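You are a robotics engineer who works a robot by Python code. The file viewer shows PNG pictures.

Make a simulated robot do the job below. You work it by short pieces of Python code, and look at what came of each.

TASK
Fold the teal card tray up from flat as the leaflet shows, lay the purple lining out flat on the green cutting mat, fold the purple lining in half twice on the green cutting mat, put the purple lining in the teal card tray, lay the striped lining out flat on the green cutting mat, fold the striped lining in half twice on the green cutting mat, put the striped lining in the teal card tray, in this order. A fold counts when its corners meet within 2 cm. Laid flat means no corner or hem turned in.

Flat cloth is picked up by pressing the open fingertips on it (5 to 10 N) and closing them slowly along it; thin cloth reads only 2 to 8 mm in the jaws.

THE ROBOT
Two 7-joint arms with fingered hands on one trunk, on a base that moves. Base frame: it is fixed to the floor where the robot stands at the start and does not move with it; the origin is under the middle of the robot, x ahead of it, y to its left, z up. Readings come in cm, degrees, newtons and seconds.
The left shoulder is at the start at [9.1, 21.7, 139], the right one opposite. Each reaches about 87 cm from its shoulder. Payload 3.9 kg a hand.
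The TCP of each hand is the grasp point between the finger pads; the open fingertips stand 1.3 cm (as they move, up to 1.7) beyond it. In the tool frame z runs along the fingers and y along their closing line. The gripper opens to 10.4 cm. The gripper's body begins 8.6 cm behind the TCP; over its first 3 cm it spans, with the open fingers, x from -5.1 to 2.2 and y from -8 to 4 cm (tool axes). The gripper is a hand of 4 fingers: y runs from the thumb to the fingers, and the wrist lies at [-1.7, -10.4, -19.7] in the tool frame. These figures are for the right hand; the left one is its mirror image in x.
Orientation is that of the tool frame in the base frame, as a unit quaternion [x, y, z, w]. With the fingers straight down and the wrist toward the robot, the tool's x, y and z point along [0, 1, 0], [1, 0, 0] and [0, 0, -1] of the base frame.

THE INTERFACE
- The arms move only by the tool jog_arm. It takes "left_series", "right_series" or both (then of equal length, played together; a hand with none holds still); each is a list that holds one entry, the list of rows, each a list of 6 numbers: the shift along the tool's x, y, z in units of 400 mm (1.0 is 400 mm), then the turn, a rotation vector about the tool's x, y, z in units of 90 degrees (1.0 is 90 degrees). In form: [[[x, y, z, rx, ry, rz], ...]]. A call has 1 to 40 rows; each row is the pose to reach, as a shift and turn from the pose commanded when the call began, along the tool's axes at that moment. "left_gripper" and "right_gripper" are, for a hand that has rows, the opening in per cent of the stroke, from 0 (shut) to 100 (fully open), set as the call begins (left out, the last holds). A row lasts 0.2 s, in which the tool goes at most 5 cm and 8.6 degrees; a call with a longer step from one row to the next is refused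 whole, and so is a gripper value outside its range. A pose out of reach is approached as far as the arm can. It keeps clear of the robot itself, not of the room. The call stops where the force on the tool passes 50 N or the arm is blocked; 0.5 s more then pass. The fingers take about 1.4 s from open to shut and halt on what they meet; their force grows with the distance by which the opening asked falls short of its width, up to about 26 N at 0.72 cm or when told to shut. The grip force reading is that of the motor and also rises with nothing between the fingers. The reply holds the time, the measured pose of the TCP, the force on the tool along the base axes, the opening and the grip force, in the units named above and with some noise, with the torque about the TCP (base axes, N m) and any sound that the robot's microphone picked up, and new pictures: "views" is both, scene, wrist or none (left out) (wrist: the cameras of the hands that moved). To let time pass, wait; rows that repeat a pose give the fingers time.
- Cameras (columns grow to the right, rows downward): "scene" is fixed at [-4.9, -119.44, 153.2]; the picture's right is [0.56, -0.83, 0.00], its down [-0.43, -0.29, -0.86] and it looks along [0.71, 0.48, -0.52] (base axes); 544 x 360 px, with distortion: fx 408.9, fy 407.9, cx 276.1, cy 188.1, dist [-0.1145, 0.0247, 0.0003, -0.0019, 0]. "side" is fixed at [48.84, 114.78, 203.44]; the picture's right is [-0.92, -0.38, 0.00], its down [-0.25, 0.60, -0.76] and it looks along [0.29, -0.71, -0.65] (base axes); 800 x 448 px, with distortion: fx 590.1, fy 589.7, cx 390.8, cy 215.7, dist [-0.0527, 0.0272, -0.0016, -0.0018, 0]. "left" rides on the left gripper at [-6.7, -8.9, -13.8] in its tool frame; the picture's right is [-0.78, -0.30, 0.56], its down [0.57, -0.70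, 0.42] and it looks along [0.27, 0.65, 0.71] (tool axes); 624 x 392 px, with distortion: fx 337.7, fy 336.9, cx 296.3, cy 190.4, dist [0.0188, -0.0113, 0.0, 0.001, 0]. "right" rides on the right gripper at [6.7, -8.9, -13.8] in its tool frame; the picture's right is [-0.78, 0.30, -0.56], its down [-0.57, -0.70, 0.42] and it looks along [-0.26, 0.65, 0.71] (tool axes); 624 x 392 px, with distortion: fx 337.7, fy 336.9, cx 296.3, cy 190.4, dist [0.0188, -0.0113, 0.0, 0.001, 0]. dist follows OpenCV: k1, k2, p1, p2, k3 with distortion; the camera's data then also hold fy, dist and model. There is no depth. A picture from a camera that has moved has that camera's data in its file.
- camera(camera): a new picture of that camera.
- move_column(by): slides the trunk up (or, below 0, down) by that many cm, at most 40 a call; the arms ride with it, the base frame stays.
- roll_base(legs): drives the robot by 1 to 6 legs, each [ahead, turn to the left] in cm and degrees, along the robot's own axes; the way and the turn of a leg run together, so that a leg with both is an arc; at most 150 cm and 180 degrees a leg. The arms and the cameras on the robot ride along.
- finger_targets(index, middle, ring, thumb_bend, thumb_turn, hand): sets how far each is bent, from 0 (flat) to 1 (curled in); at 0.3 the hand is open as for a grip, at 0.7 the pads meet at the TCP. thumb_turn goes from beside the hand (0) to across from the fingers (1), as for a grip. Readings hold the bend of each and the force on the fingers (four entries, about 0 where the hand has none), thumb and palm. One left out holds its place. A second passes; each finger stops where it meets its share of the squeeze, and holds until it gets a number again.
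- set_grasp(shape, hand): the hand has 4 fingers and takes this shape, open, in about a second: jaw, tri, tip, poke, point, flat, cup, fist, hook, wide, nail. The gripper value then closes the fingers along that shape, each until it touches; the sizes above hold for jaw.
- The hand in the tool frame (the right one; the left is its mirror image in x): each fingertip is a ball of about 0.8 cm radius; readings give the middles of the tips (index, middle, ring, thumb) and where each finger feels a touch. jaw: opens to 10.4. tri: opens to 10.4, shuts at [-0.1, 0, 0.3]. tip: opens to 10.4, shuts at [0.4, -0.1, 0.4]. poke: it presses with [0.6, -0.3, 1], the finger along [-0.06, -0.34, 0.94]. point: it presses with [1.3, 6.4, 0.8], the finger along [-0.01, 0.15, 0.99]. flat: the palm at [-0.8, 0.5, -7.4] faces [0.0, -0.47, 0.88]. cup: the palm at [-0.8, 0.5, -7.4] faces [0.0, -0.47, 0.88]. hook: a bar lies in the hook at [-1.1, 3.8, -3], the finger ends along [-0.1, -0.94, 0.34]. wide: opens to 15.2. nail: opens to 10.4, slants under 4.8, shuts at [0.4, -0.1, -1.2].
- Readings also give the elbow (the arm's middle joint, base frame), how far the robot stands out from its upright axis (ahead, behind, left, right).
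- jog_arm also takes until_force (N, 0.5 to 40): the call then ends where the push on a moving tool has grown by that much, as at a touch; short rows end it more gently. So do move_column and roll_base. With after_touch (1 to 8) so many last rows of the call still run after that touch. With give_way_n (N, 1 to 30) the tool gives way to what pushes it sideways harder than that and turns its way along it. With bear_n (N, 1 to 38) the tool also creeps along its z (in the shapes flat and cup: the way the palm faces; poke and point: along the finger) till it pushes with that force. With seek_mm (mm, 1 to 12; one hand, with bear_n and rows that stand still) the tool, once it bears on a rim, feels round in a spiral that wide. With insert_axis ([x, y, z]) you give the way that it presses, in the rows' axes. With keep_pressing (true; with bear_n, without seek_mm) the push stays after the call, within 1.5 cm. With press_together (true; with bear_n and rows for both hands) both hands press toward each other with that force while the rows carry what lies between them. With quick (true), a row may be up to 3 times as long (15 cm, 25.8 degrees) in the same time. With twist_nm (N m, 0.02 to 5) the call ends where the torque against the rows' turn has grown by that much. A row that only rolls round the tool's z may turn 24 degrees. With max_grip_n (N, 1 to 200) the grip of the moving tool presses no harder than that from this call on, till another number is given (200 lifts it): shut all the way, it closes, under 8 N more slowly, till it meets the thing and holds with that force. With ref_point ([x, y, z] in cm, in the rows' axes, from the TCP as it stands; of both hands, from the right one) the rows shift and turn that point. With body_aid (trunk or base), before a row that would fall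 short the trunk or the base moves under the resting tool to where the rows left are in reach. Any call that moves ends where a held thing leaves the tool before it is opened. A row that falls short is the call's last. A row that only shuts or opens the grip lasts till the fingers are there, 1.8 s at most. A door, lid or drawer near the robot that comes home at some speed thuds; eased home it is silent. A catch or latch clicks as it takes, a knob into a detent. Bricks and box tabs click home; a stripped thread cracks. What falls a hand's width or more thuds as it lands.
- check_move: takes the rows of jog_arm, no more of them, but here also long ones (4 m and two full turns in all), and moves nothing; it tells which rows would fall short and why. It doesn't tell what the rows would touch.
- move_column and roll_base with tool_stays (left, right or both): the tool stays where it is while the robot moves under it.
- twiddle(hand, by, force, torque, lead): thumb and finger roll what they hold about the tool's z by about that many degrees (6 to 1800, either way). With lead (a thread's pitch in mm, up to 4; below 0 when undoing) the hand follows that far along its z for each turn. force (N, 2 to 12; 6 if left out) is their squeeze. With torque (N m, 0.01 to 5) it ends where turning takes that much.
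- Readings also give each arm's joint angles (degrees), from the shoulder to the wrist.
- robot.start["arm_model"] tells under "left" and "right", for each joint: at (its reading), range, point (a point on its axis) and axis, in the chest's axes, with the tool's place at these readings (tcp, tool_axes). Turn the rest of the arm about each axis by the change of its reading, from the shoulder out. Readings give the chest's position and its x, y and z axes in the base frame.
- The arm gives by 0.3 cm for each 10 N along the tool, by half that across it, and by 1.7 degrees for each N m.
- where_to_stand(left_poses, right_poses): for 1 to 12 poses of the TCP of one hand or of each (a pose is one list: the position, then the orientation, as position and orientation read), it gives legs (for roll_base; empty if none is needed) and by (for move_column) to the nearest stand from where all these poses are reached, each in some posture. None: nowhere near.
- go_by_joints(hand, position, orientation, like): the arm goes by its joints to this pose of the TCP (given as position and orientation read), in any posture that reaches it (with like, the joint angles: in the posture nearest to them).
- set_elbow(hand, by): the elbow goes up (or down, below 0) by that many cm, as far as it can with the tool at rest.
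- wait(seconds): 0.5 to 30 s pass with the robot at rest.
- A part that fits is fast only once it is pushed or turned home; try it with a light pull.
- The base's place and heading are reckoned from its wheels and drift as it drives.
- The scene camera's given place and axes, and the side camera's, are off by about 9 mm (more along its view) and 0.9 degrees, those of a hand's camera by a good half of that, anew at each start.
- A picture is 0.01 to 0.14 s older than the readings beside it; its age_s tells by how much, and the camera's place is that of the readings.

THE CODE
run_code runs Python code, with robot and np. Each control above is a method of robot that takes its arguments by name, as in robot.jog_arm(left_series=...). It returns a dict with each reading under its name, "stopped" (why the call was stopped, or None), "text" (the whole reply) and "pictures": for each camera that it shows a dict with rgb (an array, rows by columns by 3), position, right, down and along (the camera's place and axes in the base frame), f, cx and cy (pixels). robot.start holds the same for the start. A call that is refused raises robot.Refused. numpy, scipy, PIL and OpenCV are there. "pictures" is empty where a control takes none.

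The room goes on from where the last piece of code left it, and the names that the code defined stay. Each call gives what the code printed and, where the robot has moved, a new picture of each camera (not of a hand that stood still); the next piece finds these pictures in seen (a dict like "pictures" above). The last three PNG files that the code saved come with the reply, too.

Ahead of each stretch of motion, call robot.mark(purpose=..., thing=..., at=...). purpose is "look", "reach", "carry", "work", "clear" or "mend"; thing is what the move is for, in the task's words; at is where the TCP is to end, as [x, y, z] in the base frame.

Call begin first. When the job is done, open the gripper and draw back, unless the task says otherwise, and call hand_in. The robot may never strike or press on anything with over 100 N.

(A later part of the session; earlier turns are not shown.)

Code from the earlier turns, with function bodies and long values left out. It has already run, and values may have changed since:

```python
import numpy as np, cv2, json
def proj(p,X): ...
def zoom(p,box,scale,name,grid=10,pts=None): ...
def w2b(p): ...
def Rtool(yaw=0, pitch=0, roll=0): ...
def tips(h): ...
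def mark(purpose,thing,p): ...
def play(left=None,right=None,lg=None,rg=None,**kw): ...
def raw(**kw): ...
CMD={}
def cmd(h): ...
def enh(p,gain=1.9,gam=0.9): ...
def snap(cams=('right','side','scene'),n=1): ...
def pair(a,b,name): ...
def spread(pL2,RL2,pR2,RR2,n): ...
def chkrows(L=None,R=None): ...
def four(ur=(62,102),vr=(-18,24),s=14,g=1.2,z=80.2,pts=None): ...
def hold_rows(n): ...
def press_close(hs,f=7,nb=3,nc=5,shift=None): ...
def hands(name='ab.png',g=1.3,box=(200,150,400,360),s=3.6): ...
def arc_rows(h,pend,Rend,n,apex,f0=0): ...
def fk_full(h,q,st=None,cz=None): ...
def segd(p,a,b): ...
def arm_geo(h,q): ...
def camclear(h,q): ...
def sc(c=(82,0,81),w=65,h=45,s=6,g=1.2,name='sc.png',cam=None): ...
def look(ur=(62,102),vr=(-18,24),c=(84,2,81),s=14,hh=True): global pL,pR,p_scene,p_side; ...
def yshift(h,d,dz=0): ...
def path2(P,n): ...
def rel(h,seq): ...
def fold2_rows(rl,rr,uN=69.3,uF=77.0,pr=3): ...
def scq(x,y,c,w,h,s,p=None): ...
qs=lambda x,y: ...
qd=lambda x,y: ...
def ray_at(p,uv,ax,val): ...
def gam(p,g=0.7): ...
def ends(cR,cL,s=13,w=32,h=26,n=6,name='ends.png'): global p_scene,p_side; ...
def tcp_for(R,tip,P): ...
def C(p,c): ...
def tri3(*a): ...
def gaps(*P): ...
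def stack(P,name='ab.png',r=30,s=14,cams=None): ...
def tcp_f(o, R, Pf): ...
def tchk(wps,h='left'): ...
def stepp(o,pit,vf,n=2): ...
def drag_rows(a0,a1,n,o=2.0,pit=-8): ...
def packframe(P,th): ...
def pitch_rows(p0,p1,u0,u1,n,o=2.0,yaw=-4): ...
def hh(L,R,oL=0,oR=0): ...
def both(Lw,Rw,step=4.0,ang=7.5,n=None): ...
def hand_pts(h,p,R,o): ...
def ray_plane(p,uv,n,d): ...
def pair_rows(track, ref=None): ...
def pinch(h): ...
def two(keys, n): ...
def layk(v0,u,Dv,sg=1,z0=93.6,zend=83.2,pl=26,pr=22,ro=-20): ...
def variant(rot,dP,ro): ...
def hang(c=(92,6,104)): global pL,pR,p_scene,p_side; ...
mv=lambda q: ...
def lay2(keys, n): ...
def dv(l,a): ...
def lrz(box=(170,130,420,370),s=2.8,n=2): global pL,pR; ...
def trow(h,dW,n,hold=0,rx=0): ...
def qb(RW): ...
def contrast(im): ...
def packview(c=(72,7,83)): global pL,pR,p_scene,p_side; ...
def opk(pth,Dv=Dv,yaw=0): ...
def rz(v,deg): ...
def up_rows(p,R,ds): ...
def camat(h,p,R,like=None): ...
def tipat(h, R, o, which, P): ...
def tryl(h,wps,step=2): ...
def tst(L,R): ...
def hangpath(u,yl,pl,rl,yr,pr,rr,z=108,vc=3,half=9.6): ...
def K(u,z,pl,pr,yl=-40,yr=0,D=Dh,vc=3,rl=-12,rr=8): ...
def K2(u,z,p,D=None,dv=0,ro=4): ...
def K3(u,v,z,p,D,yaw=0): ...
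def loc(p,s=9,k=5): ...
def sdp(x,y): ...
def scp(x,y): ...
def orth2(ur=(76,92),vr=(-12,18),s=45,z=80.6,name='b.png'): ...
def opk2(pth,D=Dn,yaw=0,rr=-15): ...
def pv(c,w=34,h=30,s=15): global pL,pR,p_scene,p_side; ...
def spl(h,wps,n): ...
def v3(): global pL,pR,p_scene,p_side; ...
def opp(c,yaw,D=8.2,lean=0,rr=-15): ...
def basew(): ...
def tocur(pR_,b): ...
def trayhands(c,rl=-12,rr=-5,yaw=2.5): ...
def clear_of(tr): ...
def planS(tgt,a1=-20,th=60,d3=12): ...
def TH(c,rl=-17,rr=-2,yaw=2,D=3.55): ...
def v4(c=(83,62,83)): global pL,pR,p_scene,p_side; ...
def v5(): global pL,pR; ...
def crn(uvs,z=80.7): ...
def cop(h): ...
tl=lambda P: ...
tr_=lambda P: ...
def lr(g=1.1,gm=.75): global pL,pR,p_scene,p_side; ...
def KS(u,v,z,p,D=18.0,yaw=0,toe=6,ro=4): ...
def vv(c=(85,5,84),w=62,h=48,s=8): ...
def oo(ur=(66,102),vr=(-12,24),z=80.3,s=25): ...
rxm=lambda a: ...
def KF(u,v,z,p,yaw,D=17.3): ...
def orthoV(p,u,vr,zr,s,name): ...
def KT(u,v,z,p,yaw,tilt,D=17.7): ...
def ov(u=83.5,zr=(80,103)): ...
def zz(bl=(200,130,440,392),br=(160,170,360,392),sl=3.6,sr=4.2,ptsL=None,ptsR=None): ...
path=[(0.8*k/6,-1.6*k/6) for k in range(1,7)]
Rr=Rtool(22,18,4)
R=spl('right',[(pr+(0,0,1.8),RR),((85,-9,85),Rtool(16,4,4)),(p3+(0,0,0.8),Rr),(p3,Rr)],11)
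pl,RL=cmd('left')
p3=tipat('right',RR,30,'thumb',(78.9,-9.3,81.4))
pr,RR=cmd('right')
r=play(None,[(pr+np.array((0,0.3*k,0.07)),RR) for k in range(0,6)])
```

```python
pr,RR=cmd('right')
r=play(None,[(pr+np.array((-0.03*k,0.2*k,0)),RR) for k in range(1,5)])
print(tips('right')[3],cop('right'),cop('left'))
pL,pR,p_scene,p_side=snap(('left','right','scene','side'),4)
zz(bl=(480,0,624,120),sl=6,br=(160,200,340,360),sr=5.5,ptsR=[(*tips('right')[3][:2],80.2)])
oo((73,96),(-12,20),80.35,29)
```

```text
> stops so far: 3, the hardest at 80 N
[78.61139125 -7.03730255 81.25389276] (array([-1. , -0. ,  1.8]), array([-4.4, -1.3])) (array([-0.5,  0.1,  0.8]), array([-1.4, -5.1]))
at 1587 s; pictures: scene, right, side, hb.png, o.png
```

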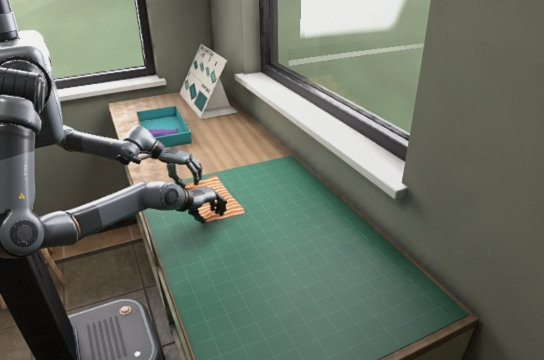

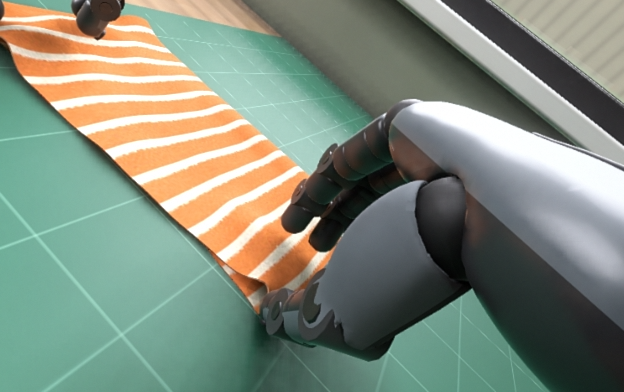

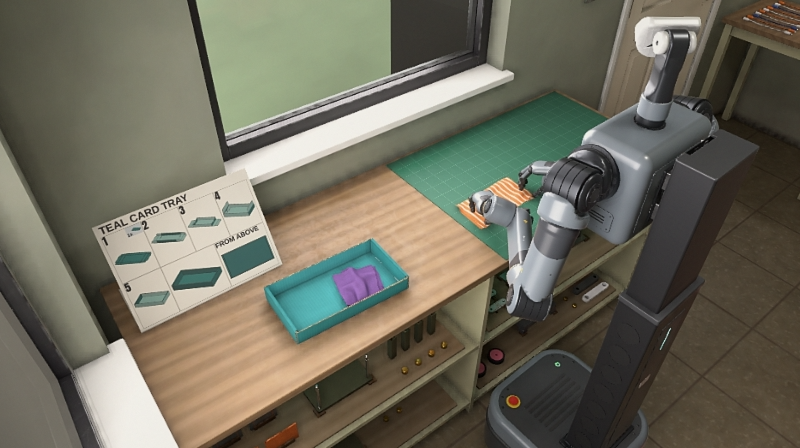

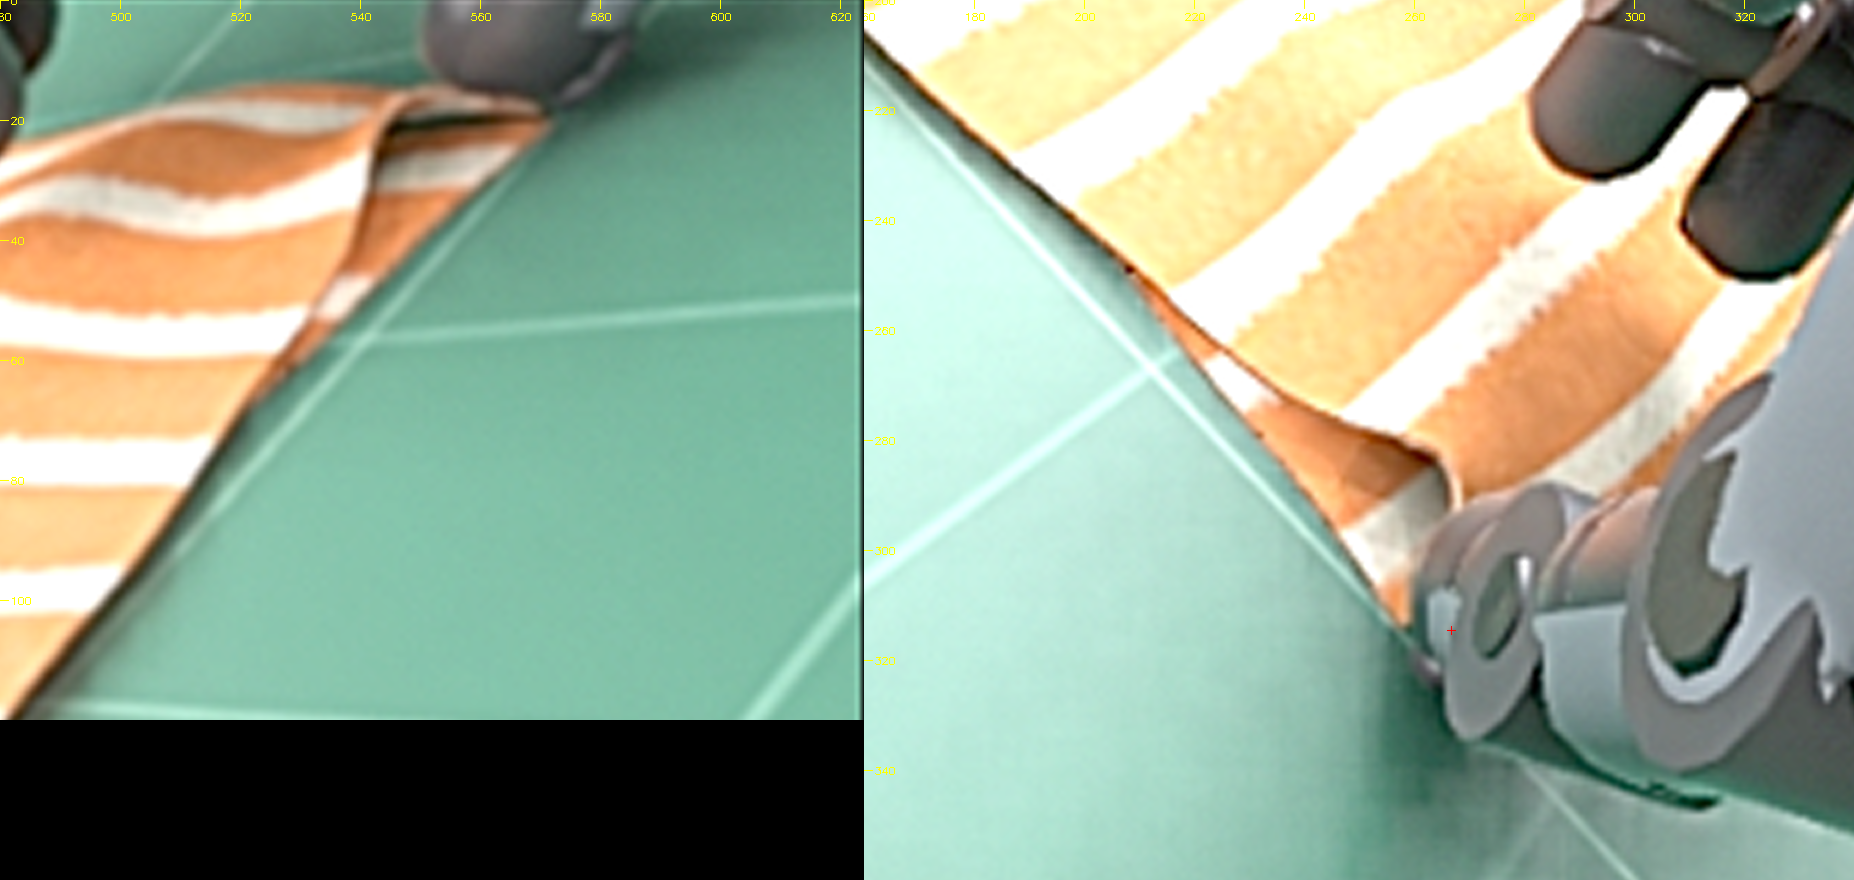

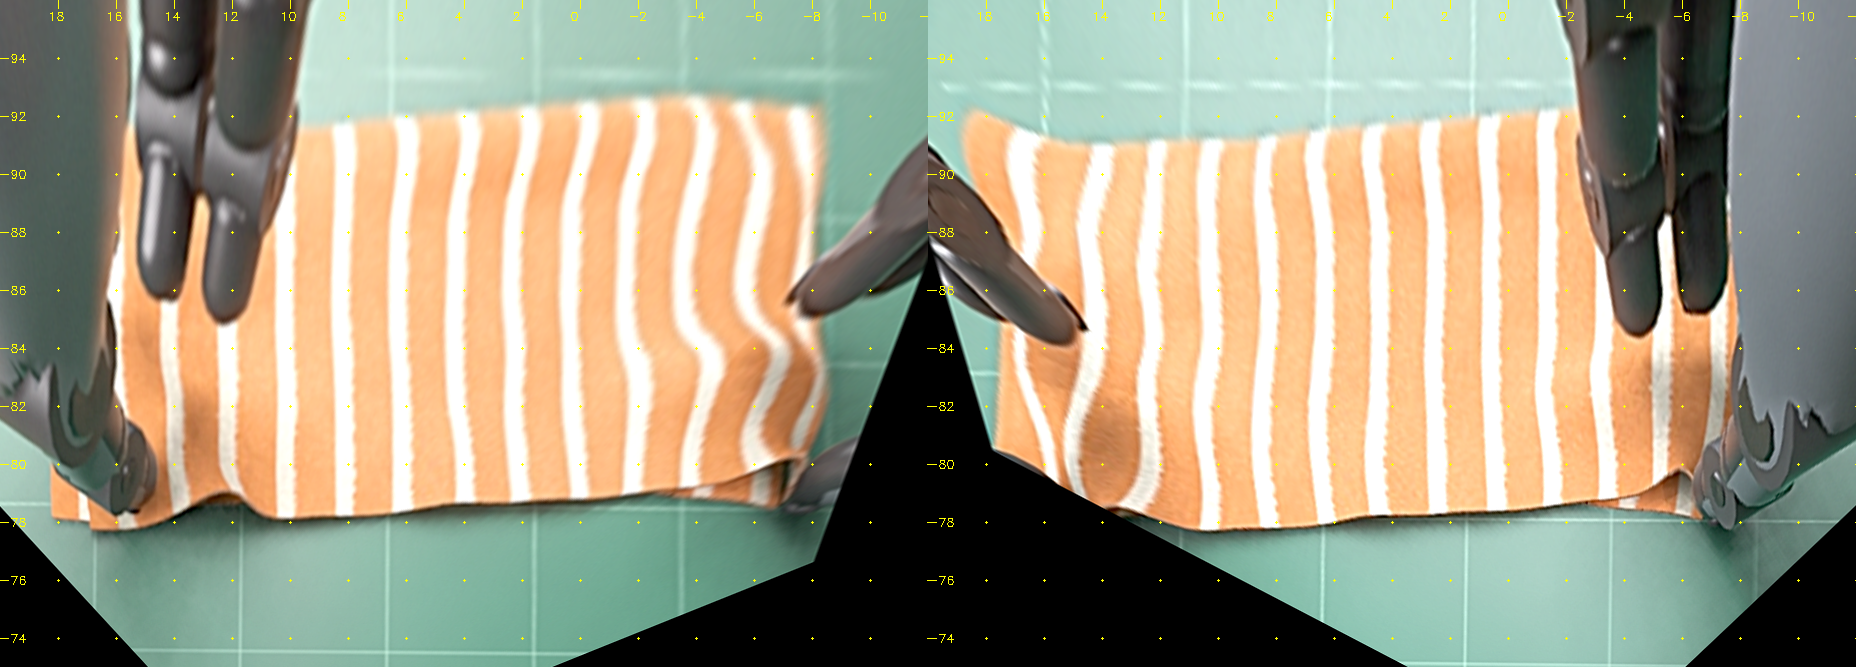

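```python
pr,RR=cmd('right')
path=[(0,-0.05,0.35),(0.1,0.1,0.75),(0.2,0.5,0.85),(0.25,1.0,0.75),(0.3,1.5,0.6),(0.3,2.0,0.5),(0.3,2.5,0.45),(0.3,3.0,0.45)]
r=play(None,[(pr+np.array(q),RR) for q in path])
print(tips('right')[3],cop('right'),cop('left'))
pL,pR,p_scene,p_side=snap(('left','right','scene','side'),4)
zz(bl=(460,0,624,140),sl=5.5,br=(160,200,340,380),sr=5,ptsR=[(*tips('right')[3][:2],80.2)])
oo((73,96),(-12,20),80.35,29);sc((80,-3,82),w=25,h=20,s=16,g=1.1)
```

```text
> stops so far: 3, the hardest at 80 N
[79.06696669 -3.94185706 81.84628209] (array([-0.1, -0.2, -0.3]), array([-12. ,   0.8])) (array([-0.3,  0.1,  0.9]), array([-2.9, -1.7]))
at 1589 s; pictures: scene, right, side, hb.png, o.png, sc.png
```

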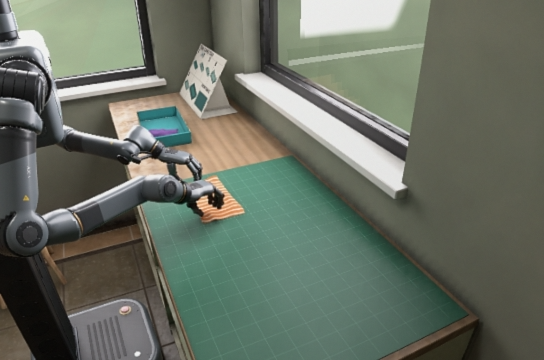

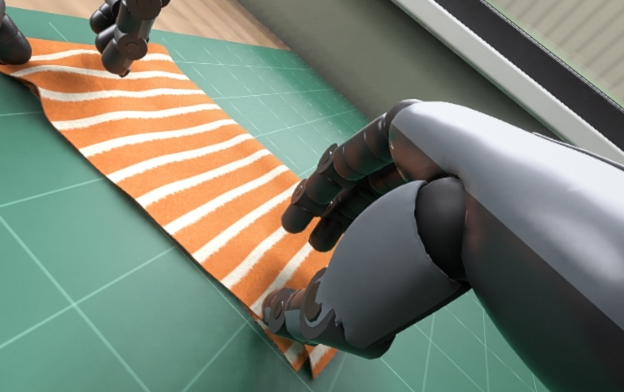

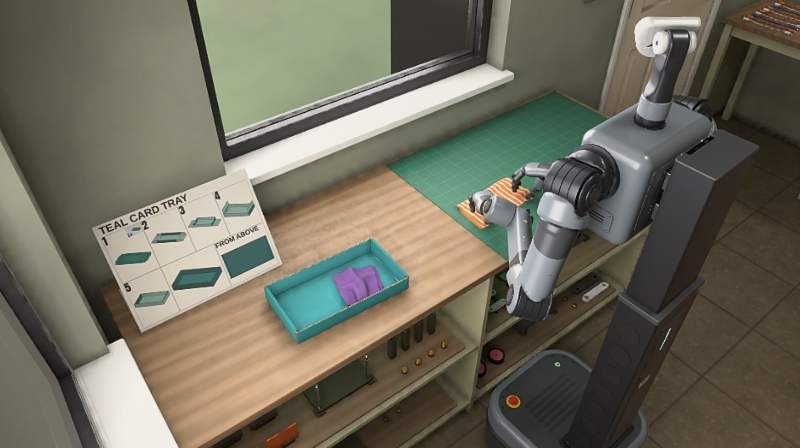

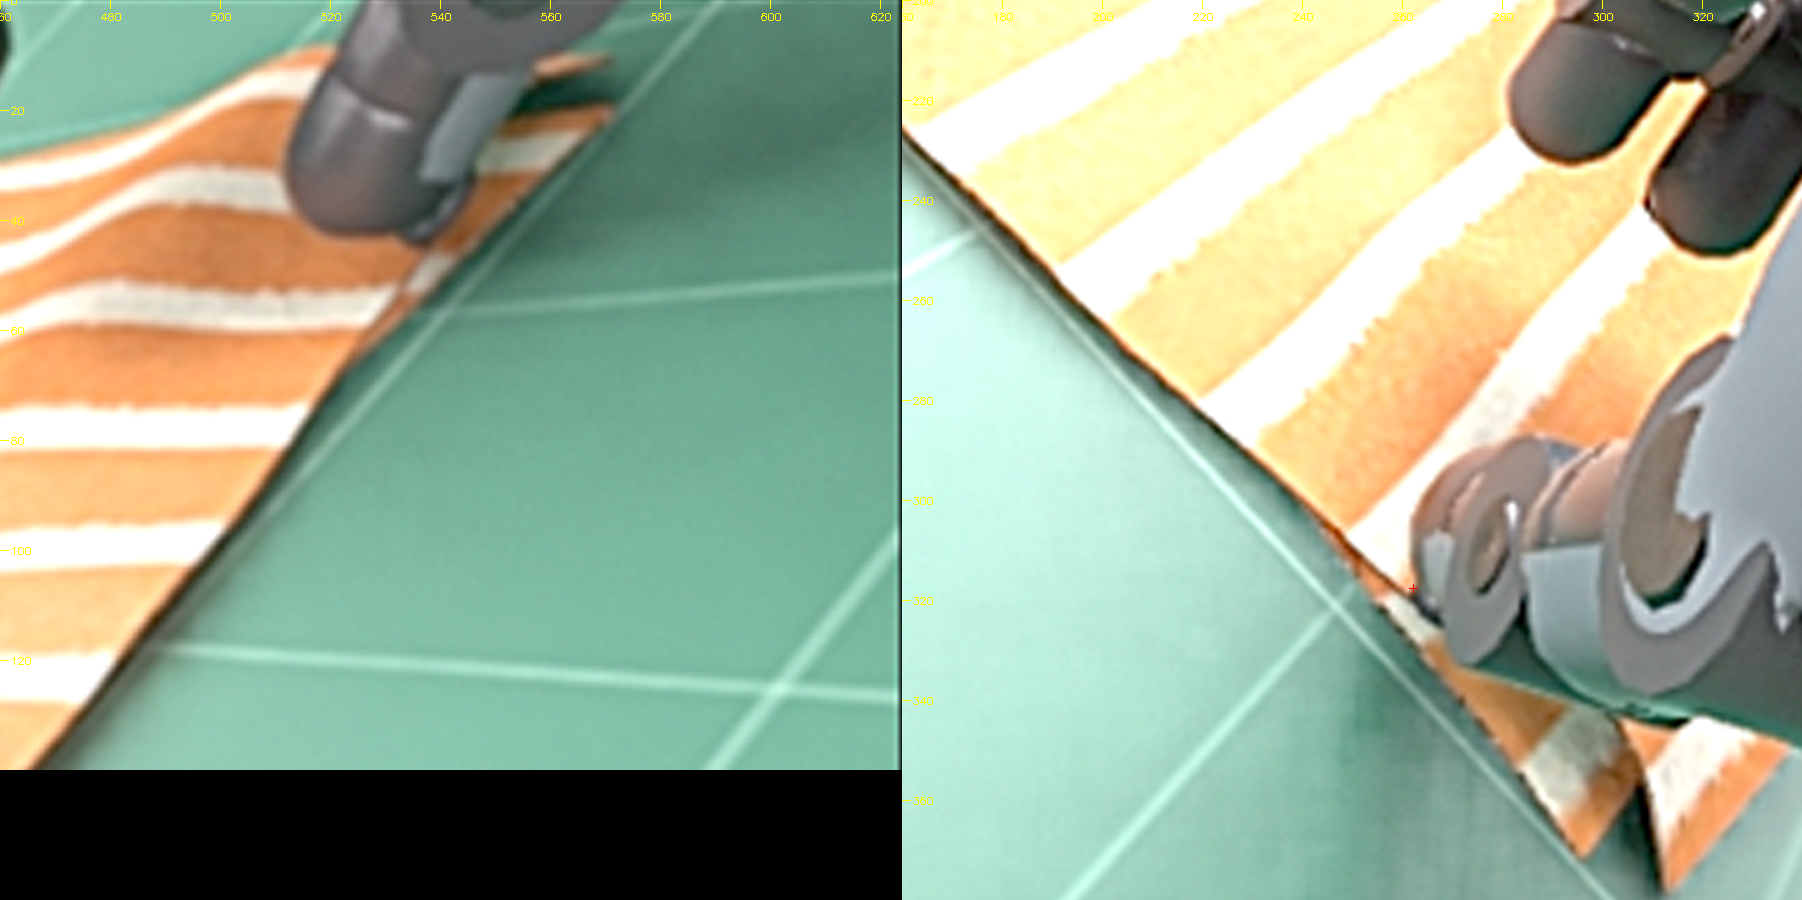

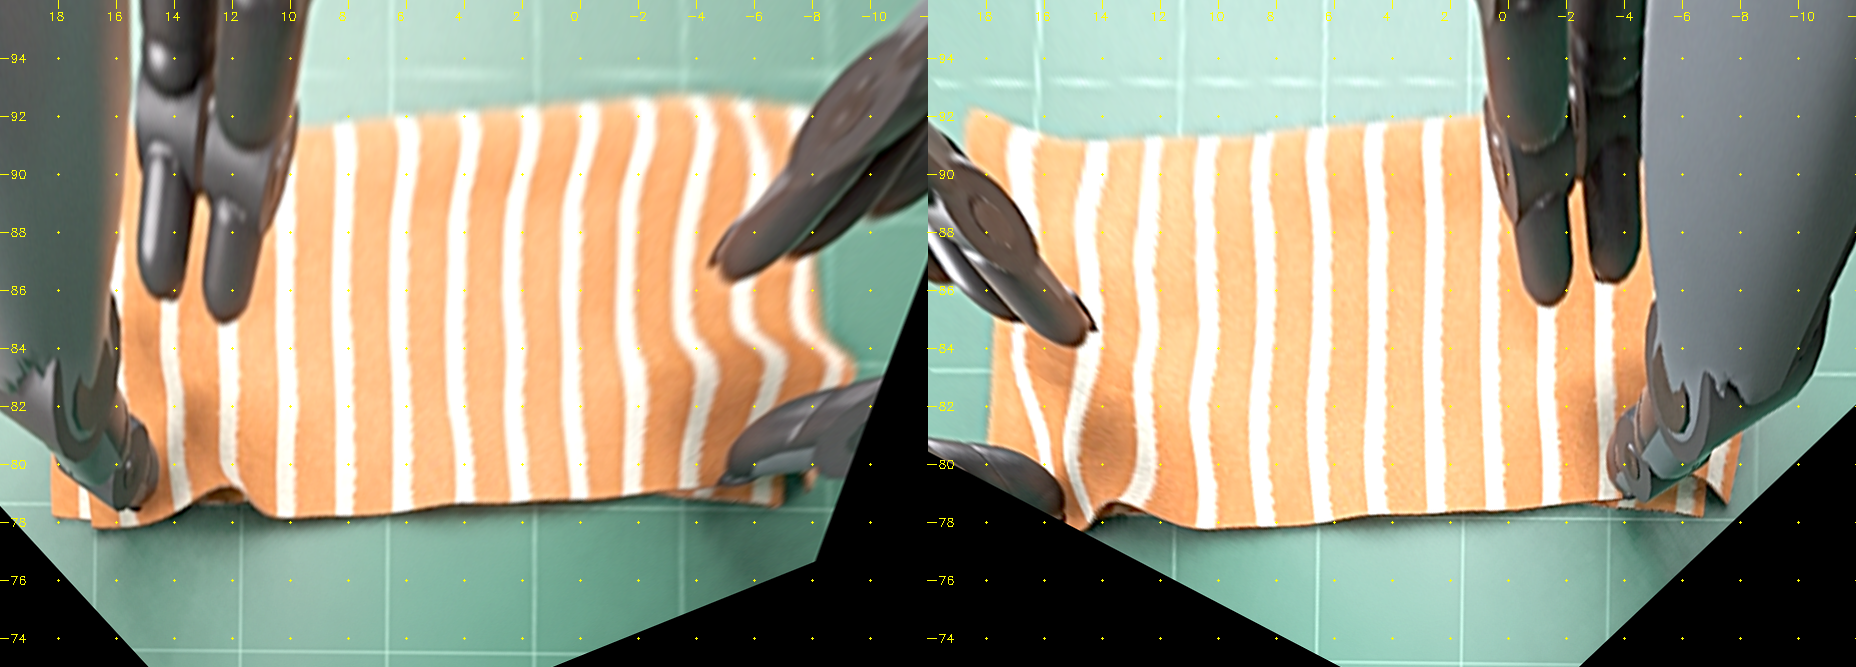

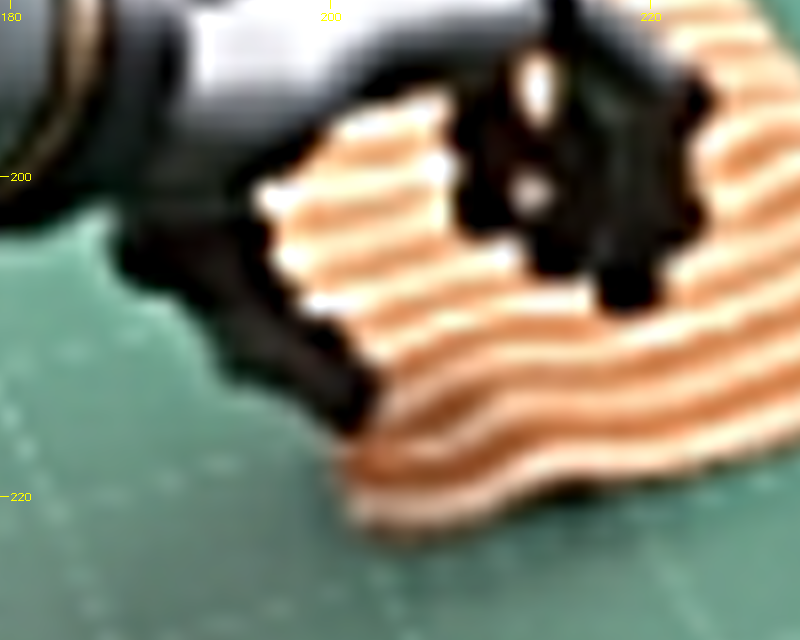

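```python
pl,RL=cmd('left');pr,RR=cmd('right')
Rl=Rtool(-5,-13,-3);p2=tipat('left',Rl,30,'middle',(89.7,13.6,81.55))
L=spl('left',[(pl+(0,0,1.8),RL),((84,14,85),Rtool(-15,3,-4)),(p2+(0,0,1.2),Rl),(p2,Rl)],12)
p3=tipat('right',RR,30,'thumb',(76.9,-6.0,81.5))
R=spl('right',[(pr+(-0.6,-0.1,0.5),RR),(p3+(0,0.6,0.6),RR),(p3,RR)],8)
tst(L,R+[R[-1]]*4);assert chkrows(L,R+[R[-1]]*4);mark('mend','striped lining',p3)
r=play(L,R)
r=raw(left_series=hold_rows(3),bear_n=8,keep_pressing=True);CMD['left']=None
print(tips('left'),cop('left'),tips('right')[3])
pL,pR,p_scene,p_side=snap(('left','right','scene','side'),4)
zz(bl=(200,130,624,392),sl=2.2,br=(160,200,340,380),sr=5,ptsR=[(*tips('right')[3][:2],80.2)])
oo((73,96),(-12,20),80.35,29);sc((80,-3,82),w=25,h=20,s=16,g=1.1)
```

```text
12 [] (9.6, 38, 7) 20.0
  > stops so far: 3, the hardest at 80 N
  > stops so far: 3, the hardest at 80 N
[[89.43101275 11.56762342 81.10019781]
 [89.61756371 13.54296051 81.12553759]
 [89.87369337 15.66395593 81.35591994]
 [84.83012103 12.78386172 82.26516984]] (array([1.5, 0. , 6.5]), array([ 2.2, -0.1])) [76.71737308 -6.08985842 81.45628209]
at 1593 s; pictures: scene, right, left, side, hb.png, o.png, sc.png
```

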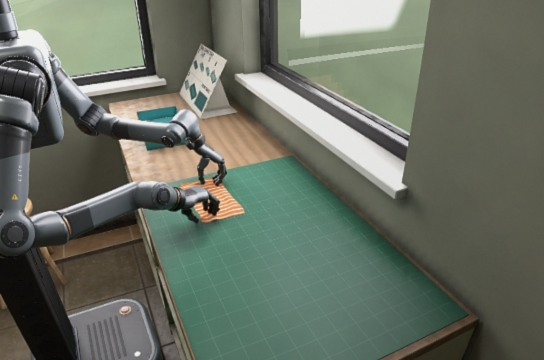

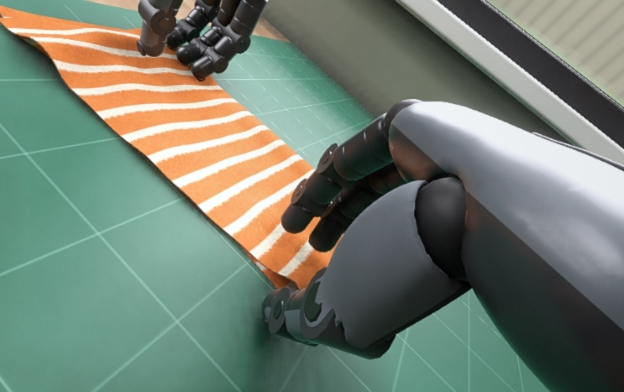

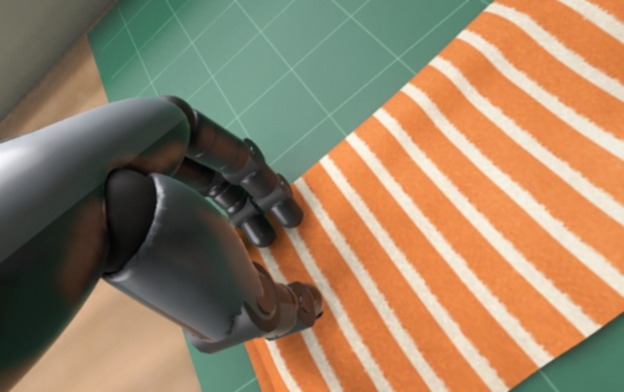

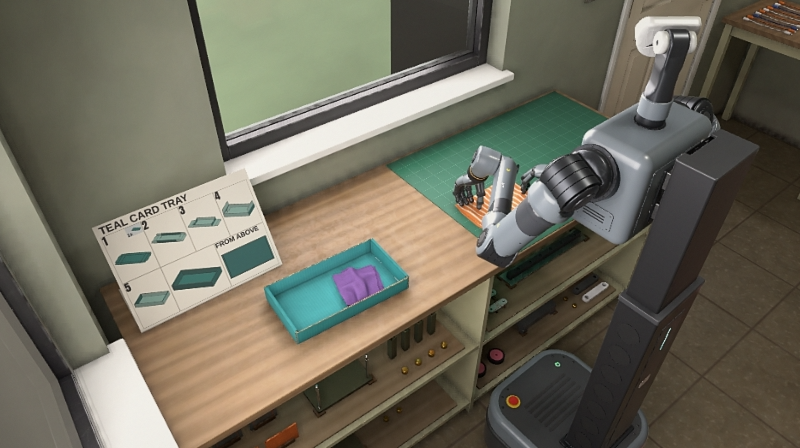

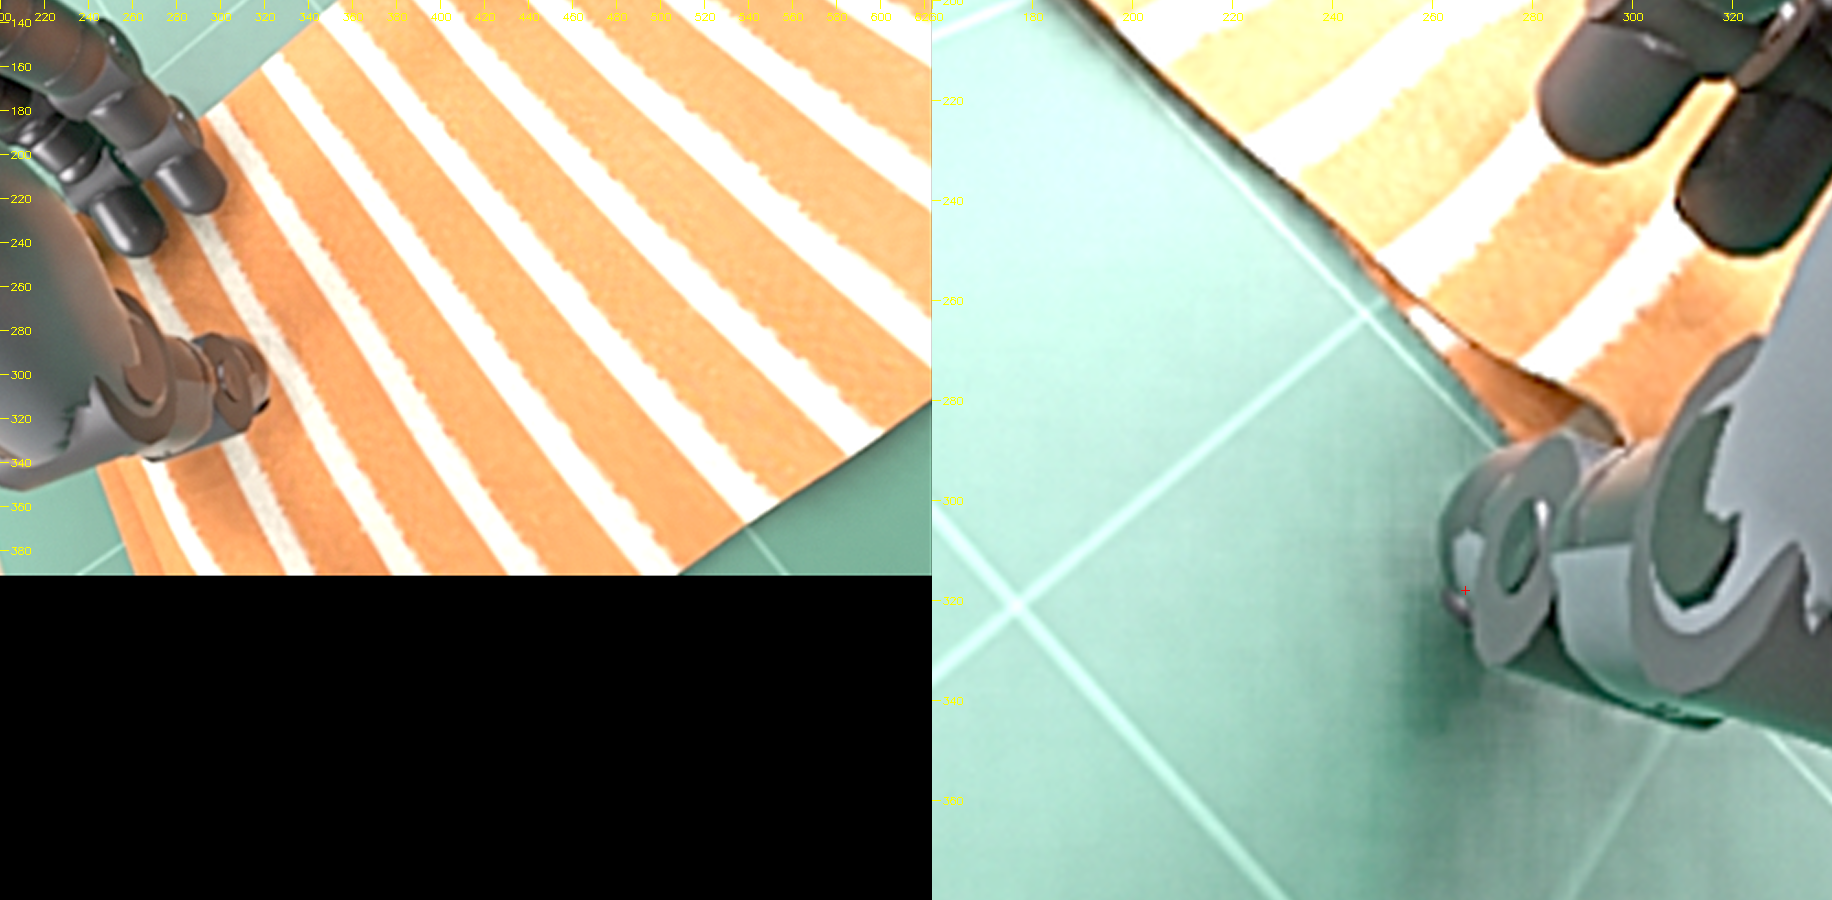

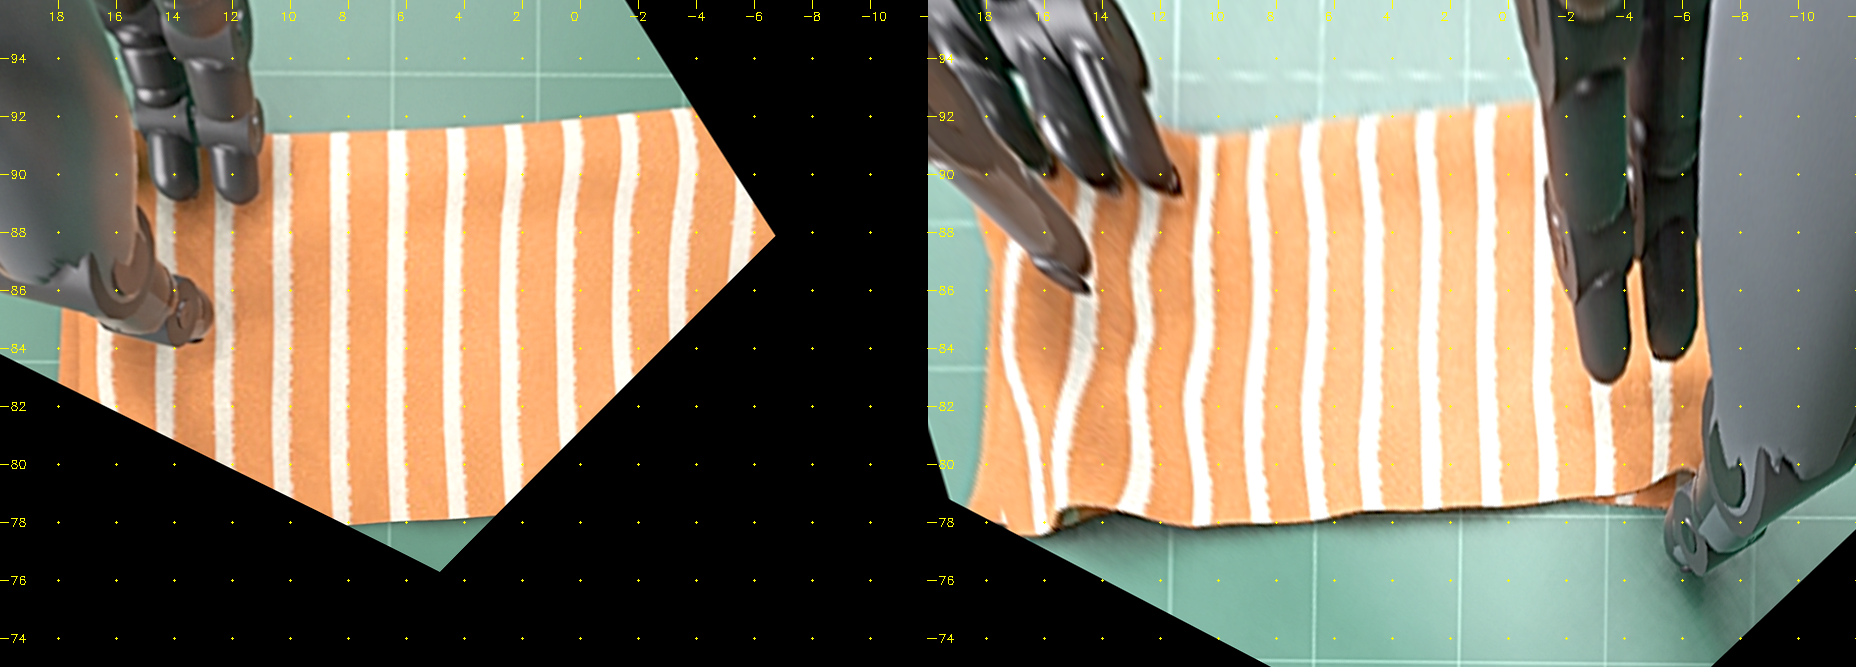

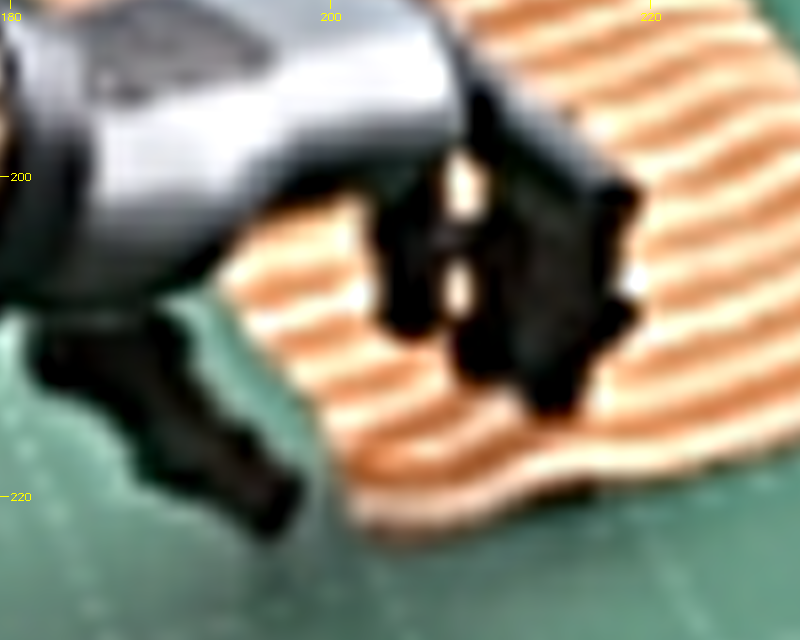

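```python
pr,RR=cmd('right')
r=play(None,[(pr+np.array((0.44*k,0.01*k,0.02*k)),RR) for k in range(1,6)])
r=raw(right_series=hold_rows(4),bear_n=4);CMD['right']=None
print(tips('right')[3],cop('right'),cop('left'))
pL,pR,p_scene,p_side=snap(('left','right','scene','side'),4)
zoom(gam(enh(pR,1.5),.75),(160,200,340,380),5,'hb.png',20,[np.ravel(proj(pR,w2b([*tips('right')[3][:2],80.2])))])
oo((73,96),(-12,20),80.35,29);sc((80,-3,82),w=25,h=20,s=16,g=1.1)
```

```text
> stops so far: 3, the hardest at 80 N
  > stops so far: 3, the hardest at 80 N
[79.05323621 -5.96170472 81.31588164] (array([ 0.5, -0.5,  4. ]), array([-2.2, -0.7])) (array([ 1.2, -0. ,  7.3]), array([2.6, 0.2]))
at 1596 s; pictures: scene, right, side, hb.png, o.png, sc.png
```

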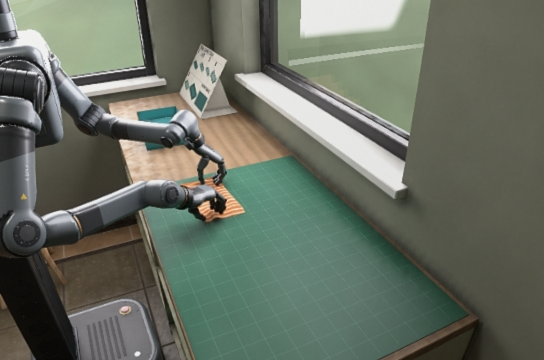

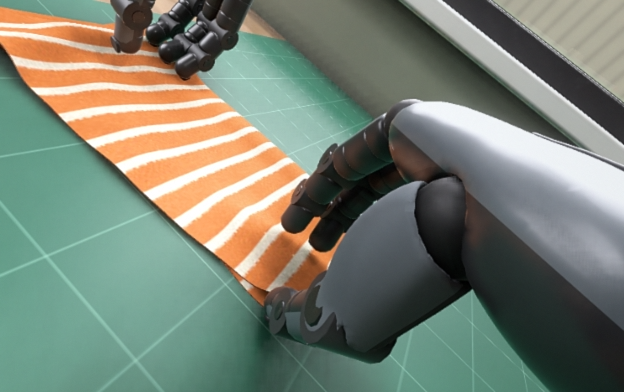

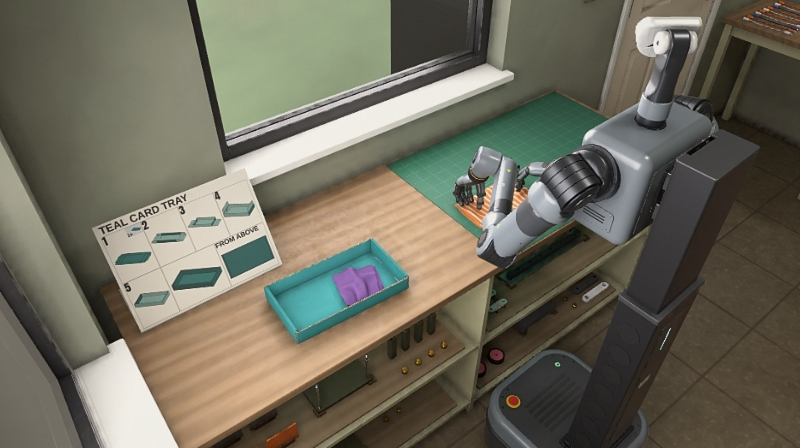

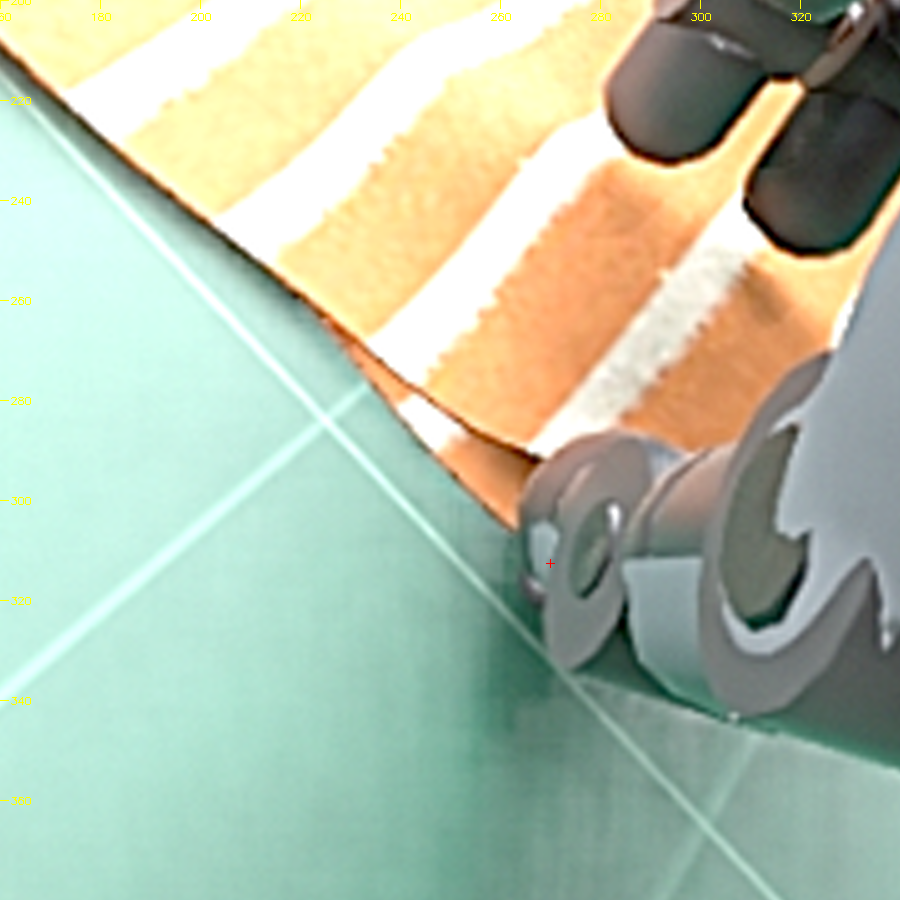

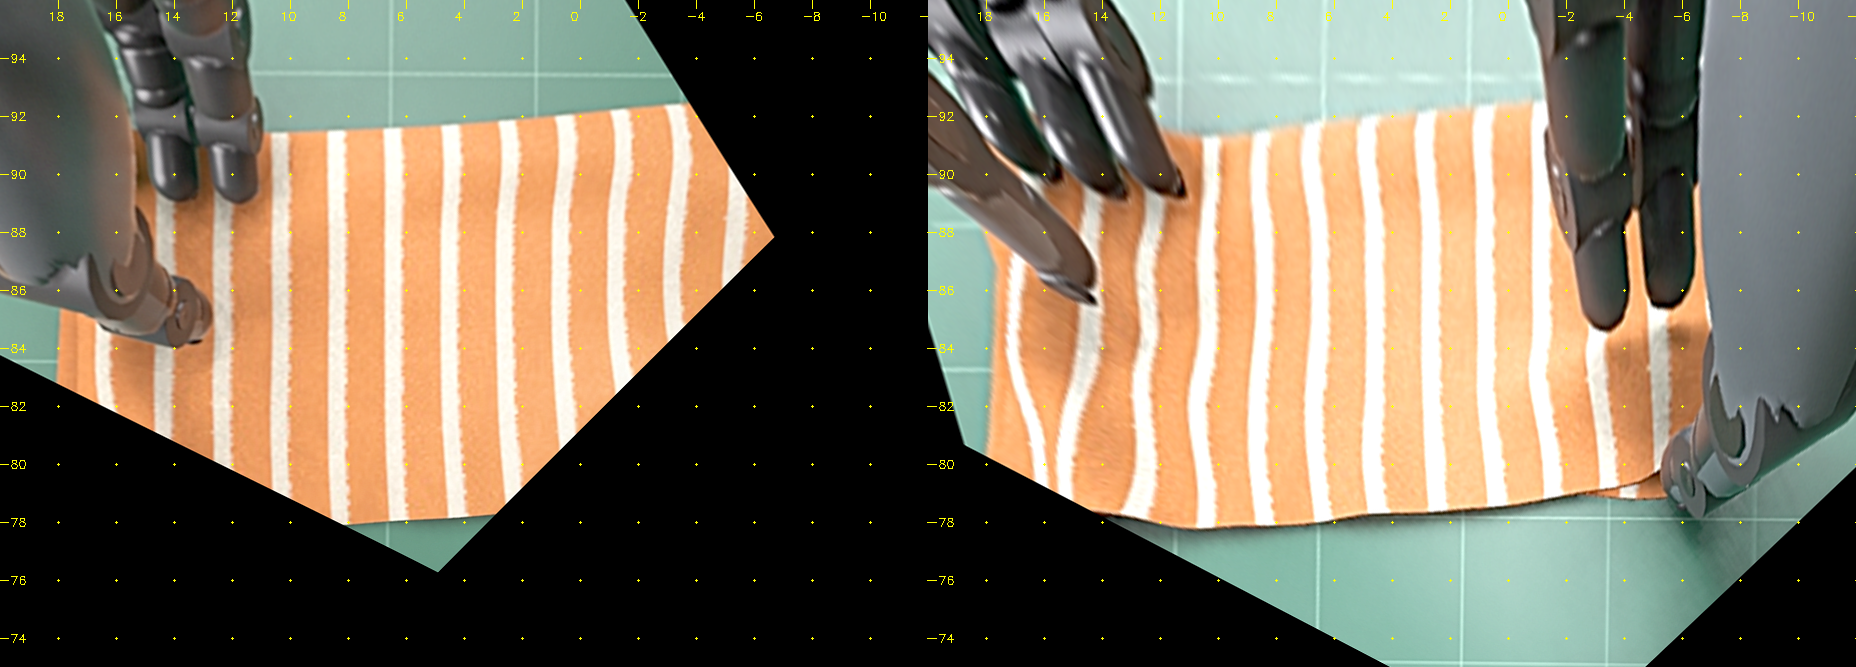

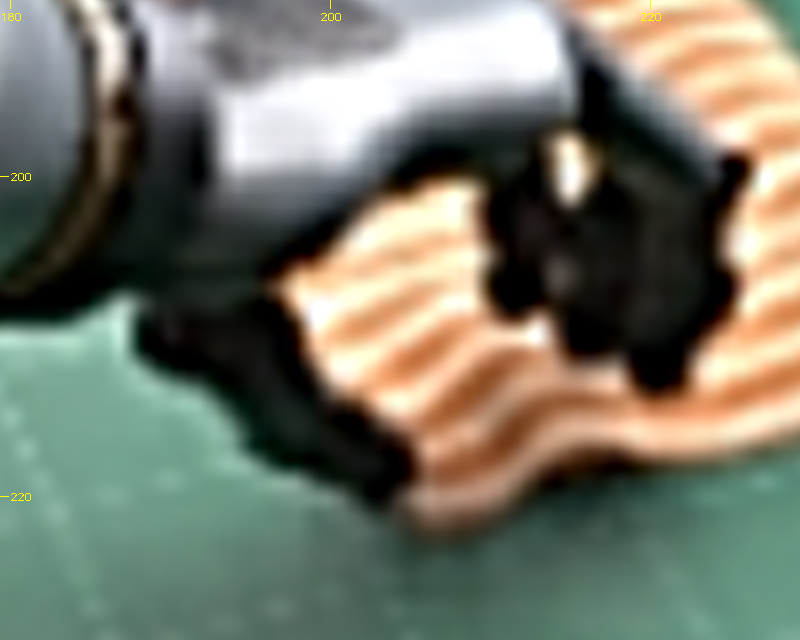

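```python
pr,RR=cmd('right')
r=play(None,[(pr+np.array((-0.9*k/7,-1.7*k/7,0)),RR) for k in (1,2,3,4,5,6,7,7)],bear_n=4.5);CMD['right']=None
print(tips('right')[3],cop('right'),cop('left'))
pL,pR,p_scene,p_side=snap(('left','right','scene','side'),4)
zoom(gam(enh(pR,1.5),.75),(140,180,340,380),4.5,'hb.png',20,[np.ravel(proj(pR,w2b([*tips('right')[3][:2],80.2])))])
oo((73,96),(-12,20),80.35,29);sc((80,-3,82),w=25,h=20,s=16,g=1.1)
```

```text
> stops so far: 3, the hardest at 80 N
[78.27595863 -7.493485   81.38318105] (array([0.7, 1.9, 6.4]), array([-1.7, -0.1])) (array([0.3, 0.1, 8.8]), array([2. , 0.8]))
at 1598 s; pictures: scene, right, side, hb.png, o.png, sc.png
```

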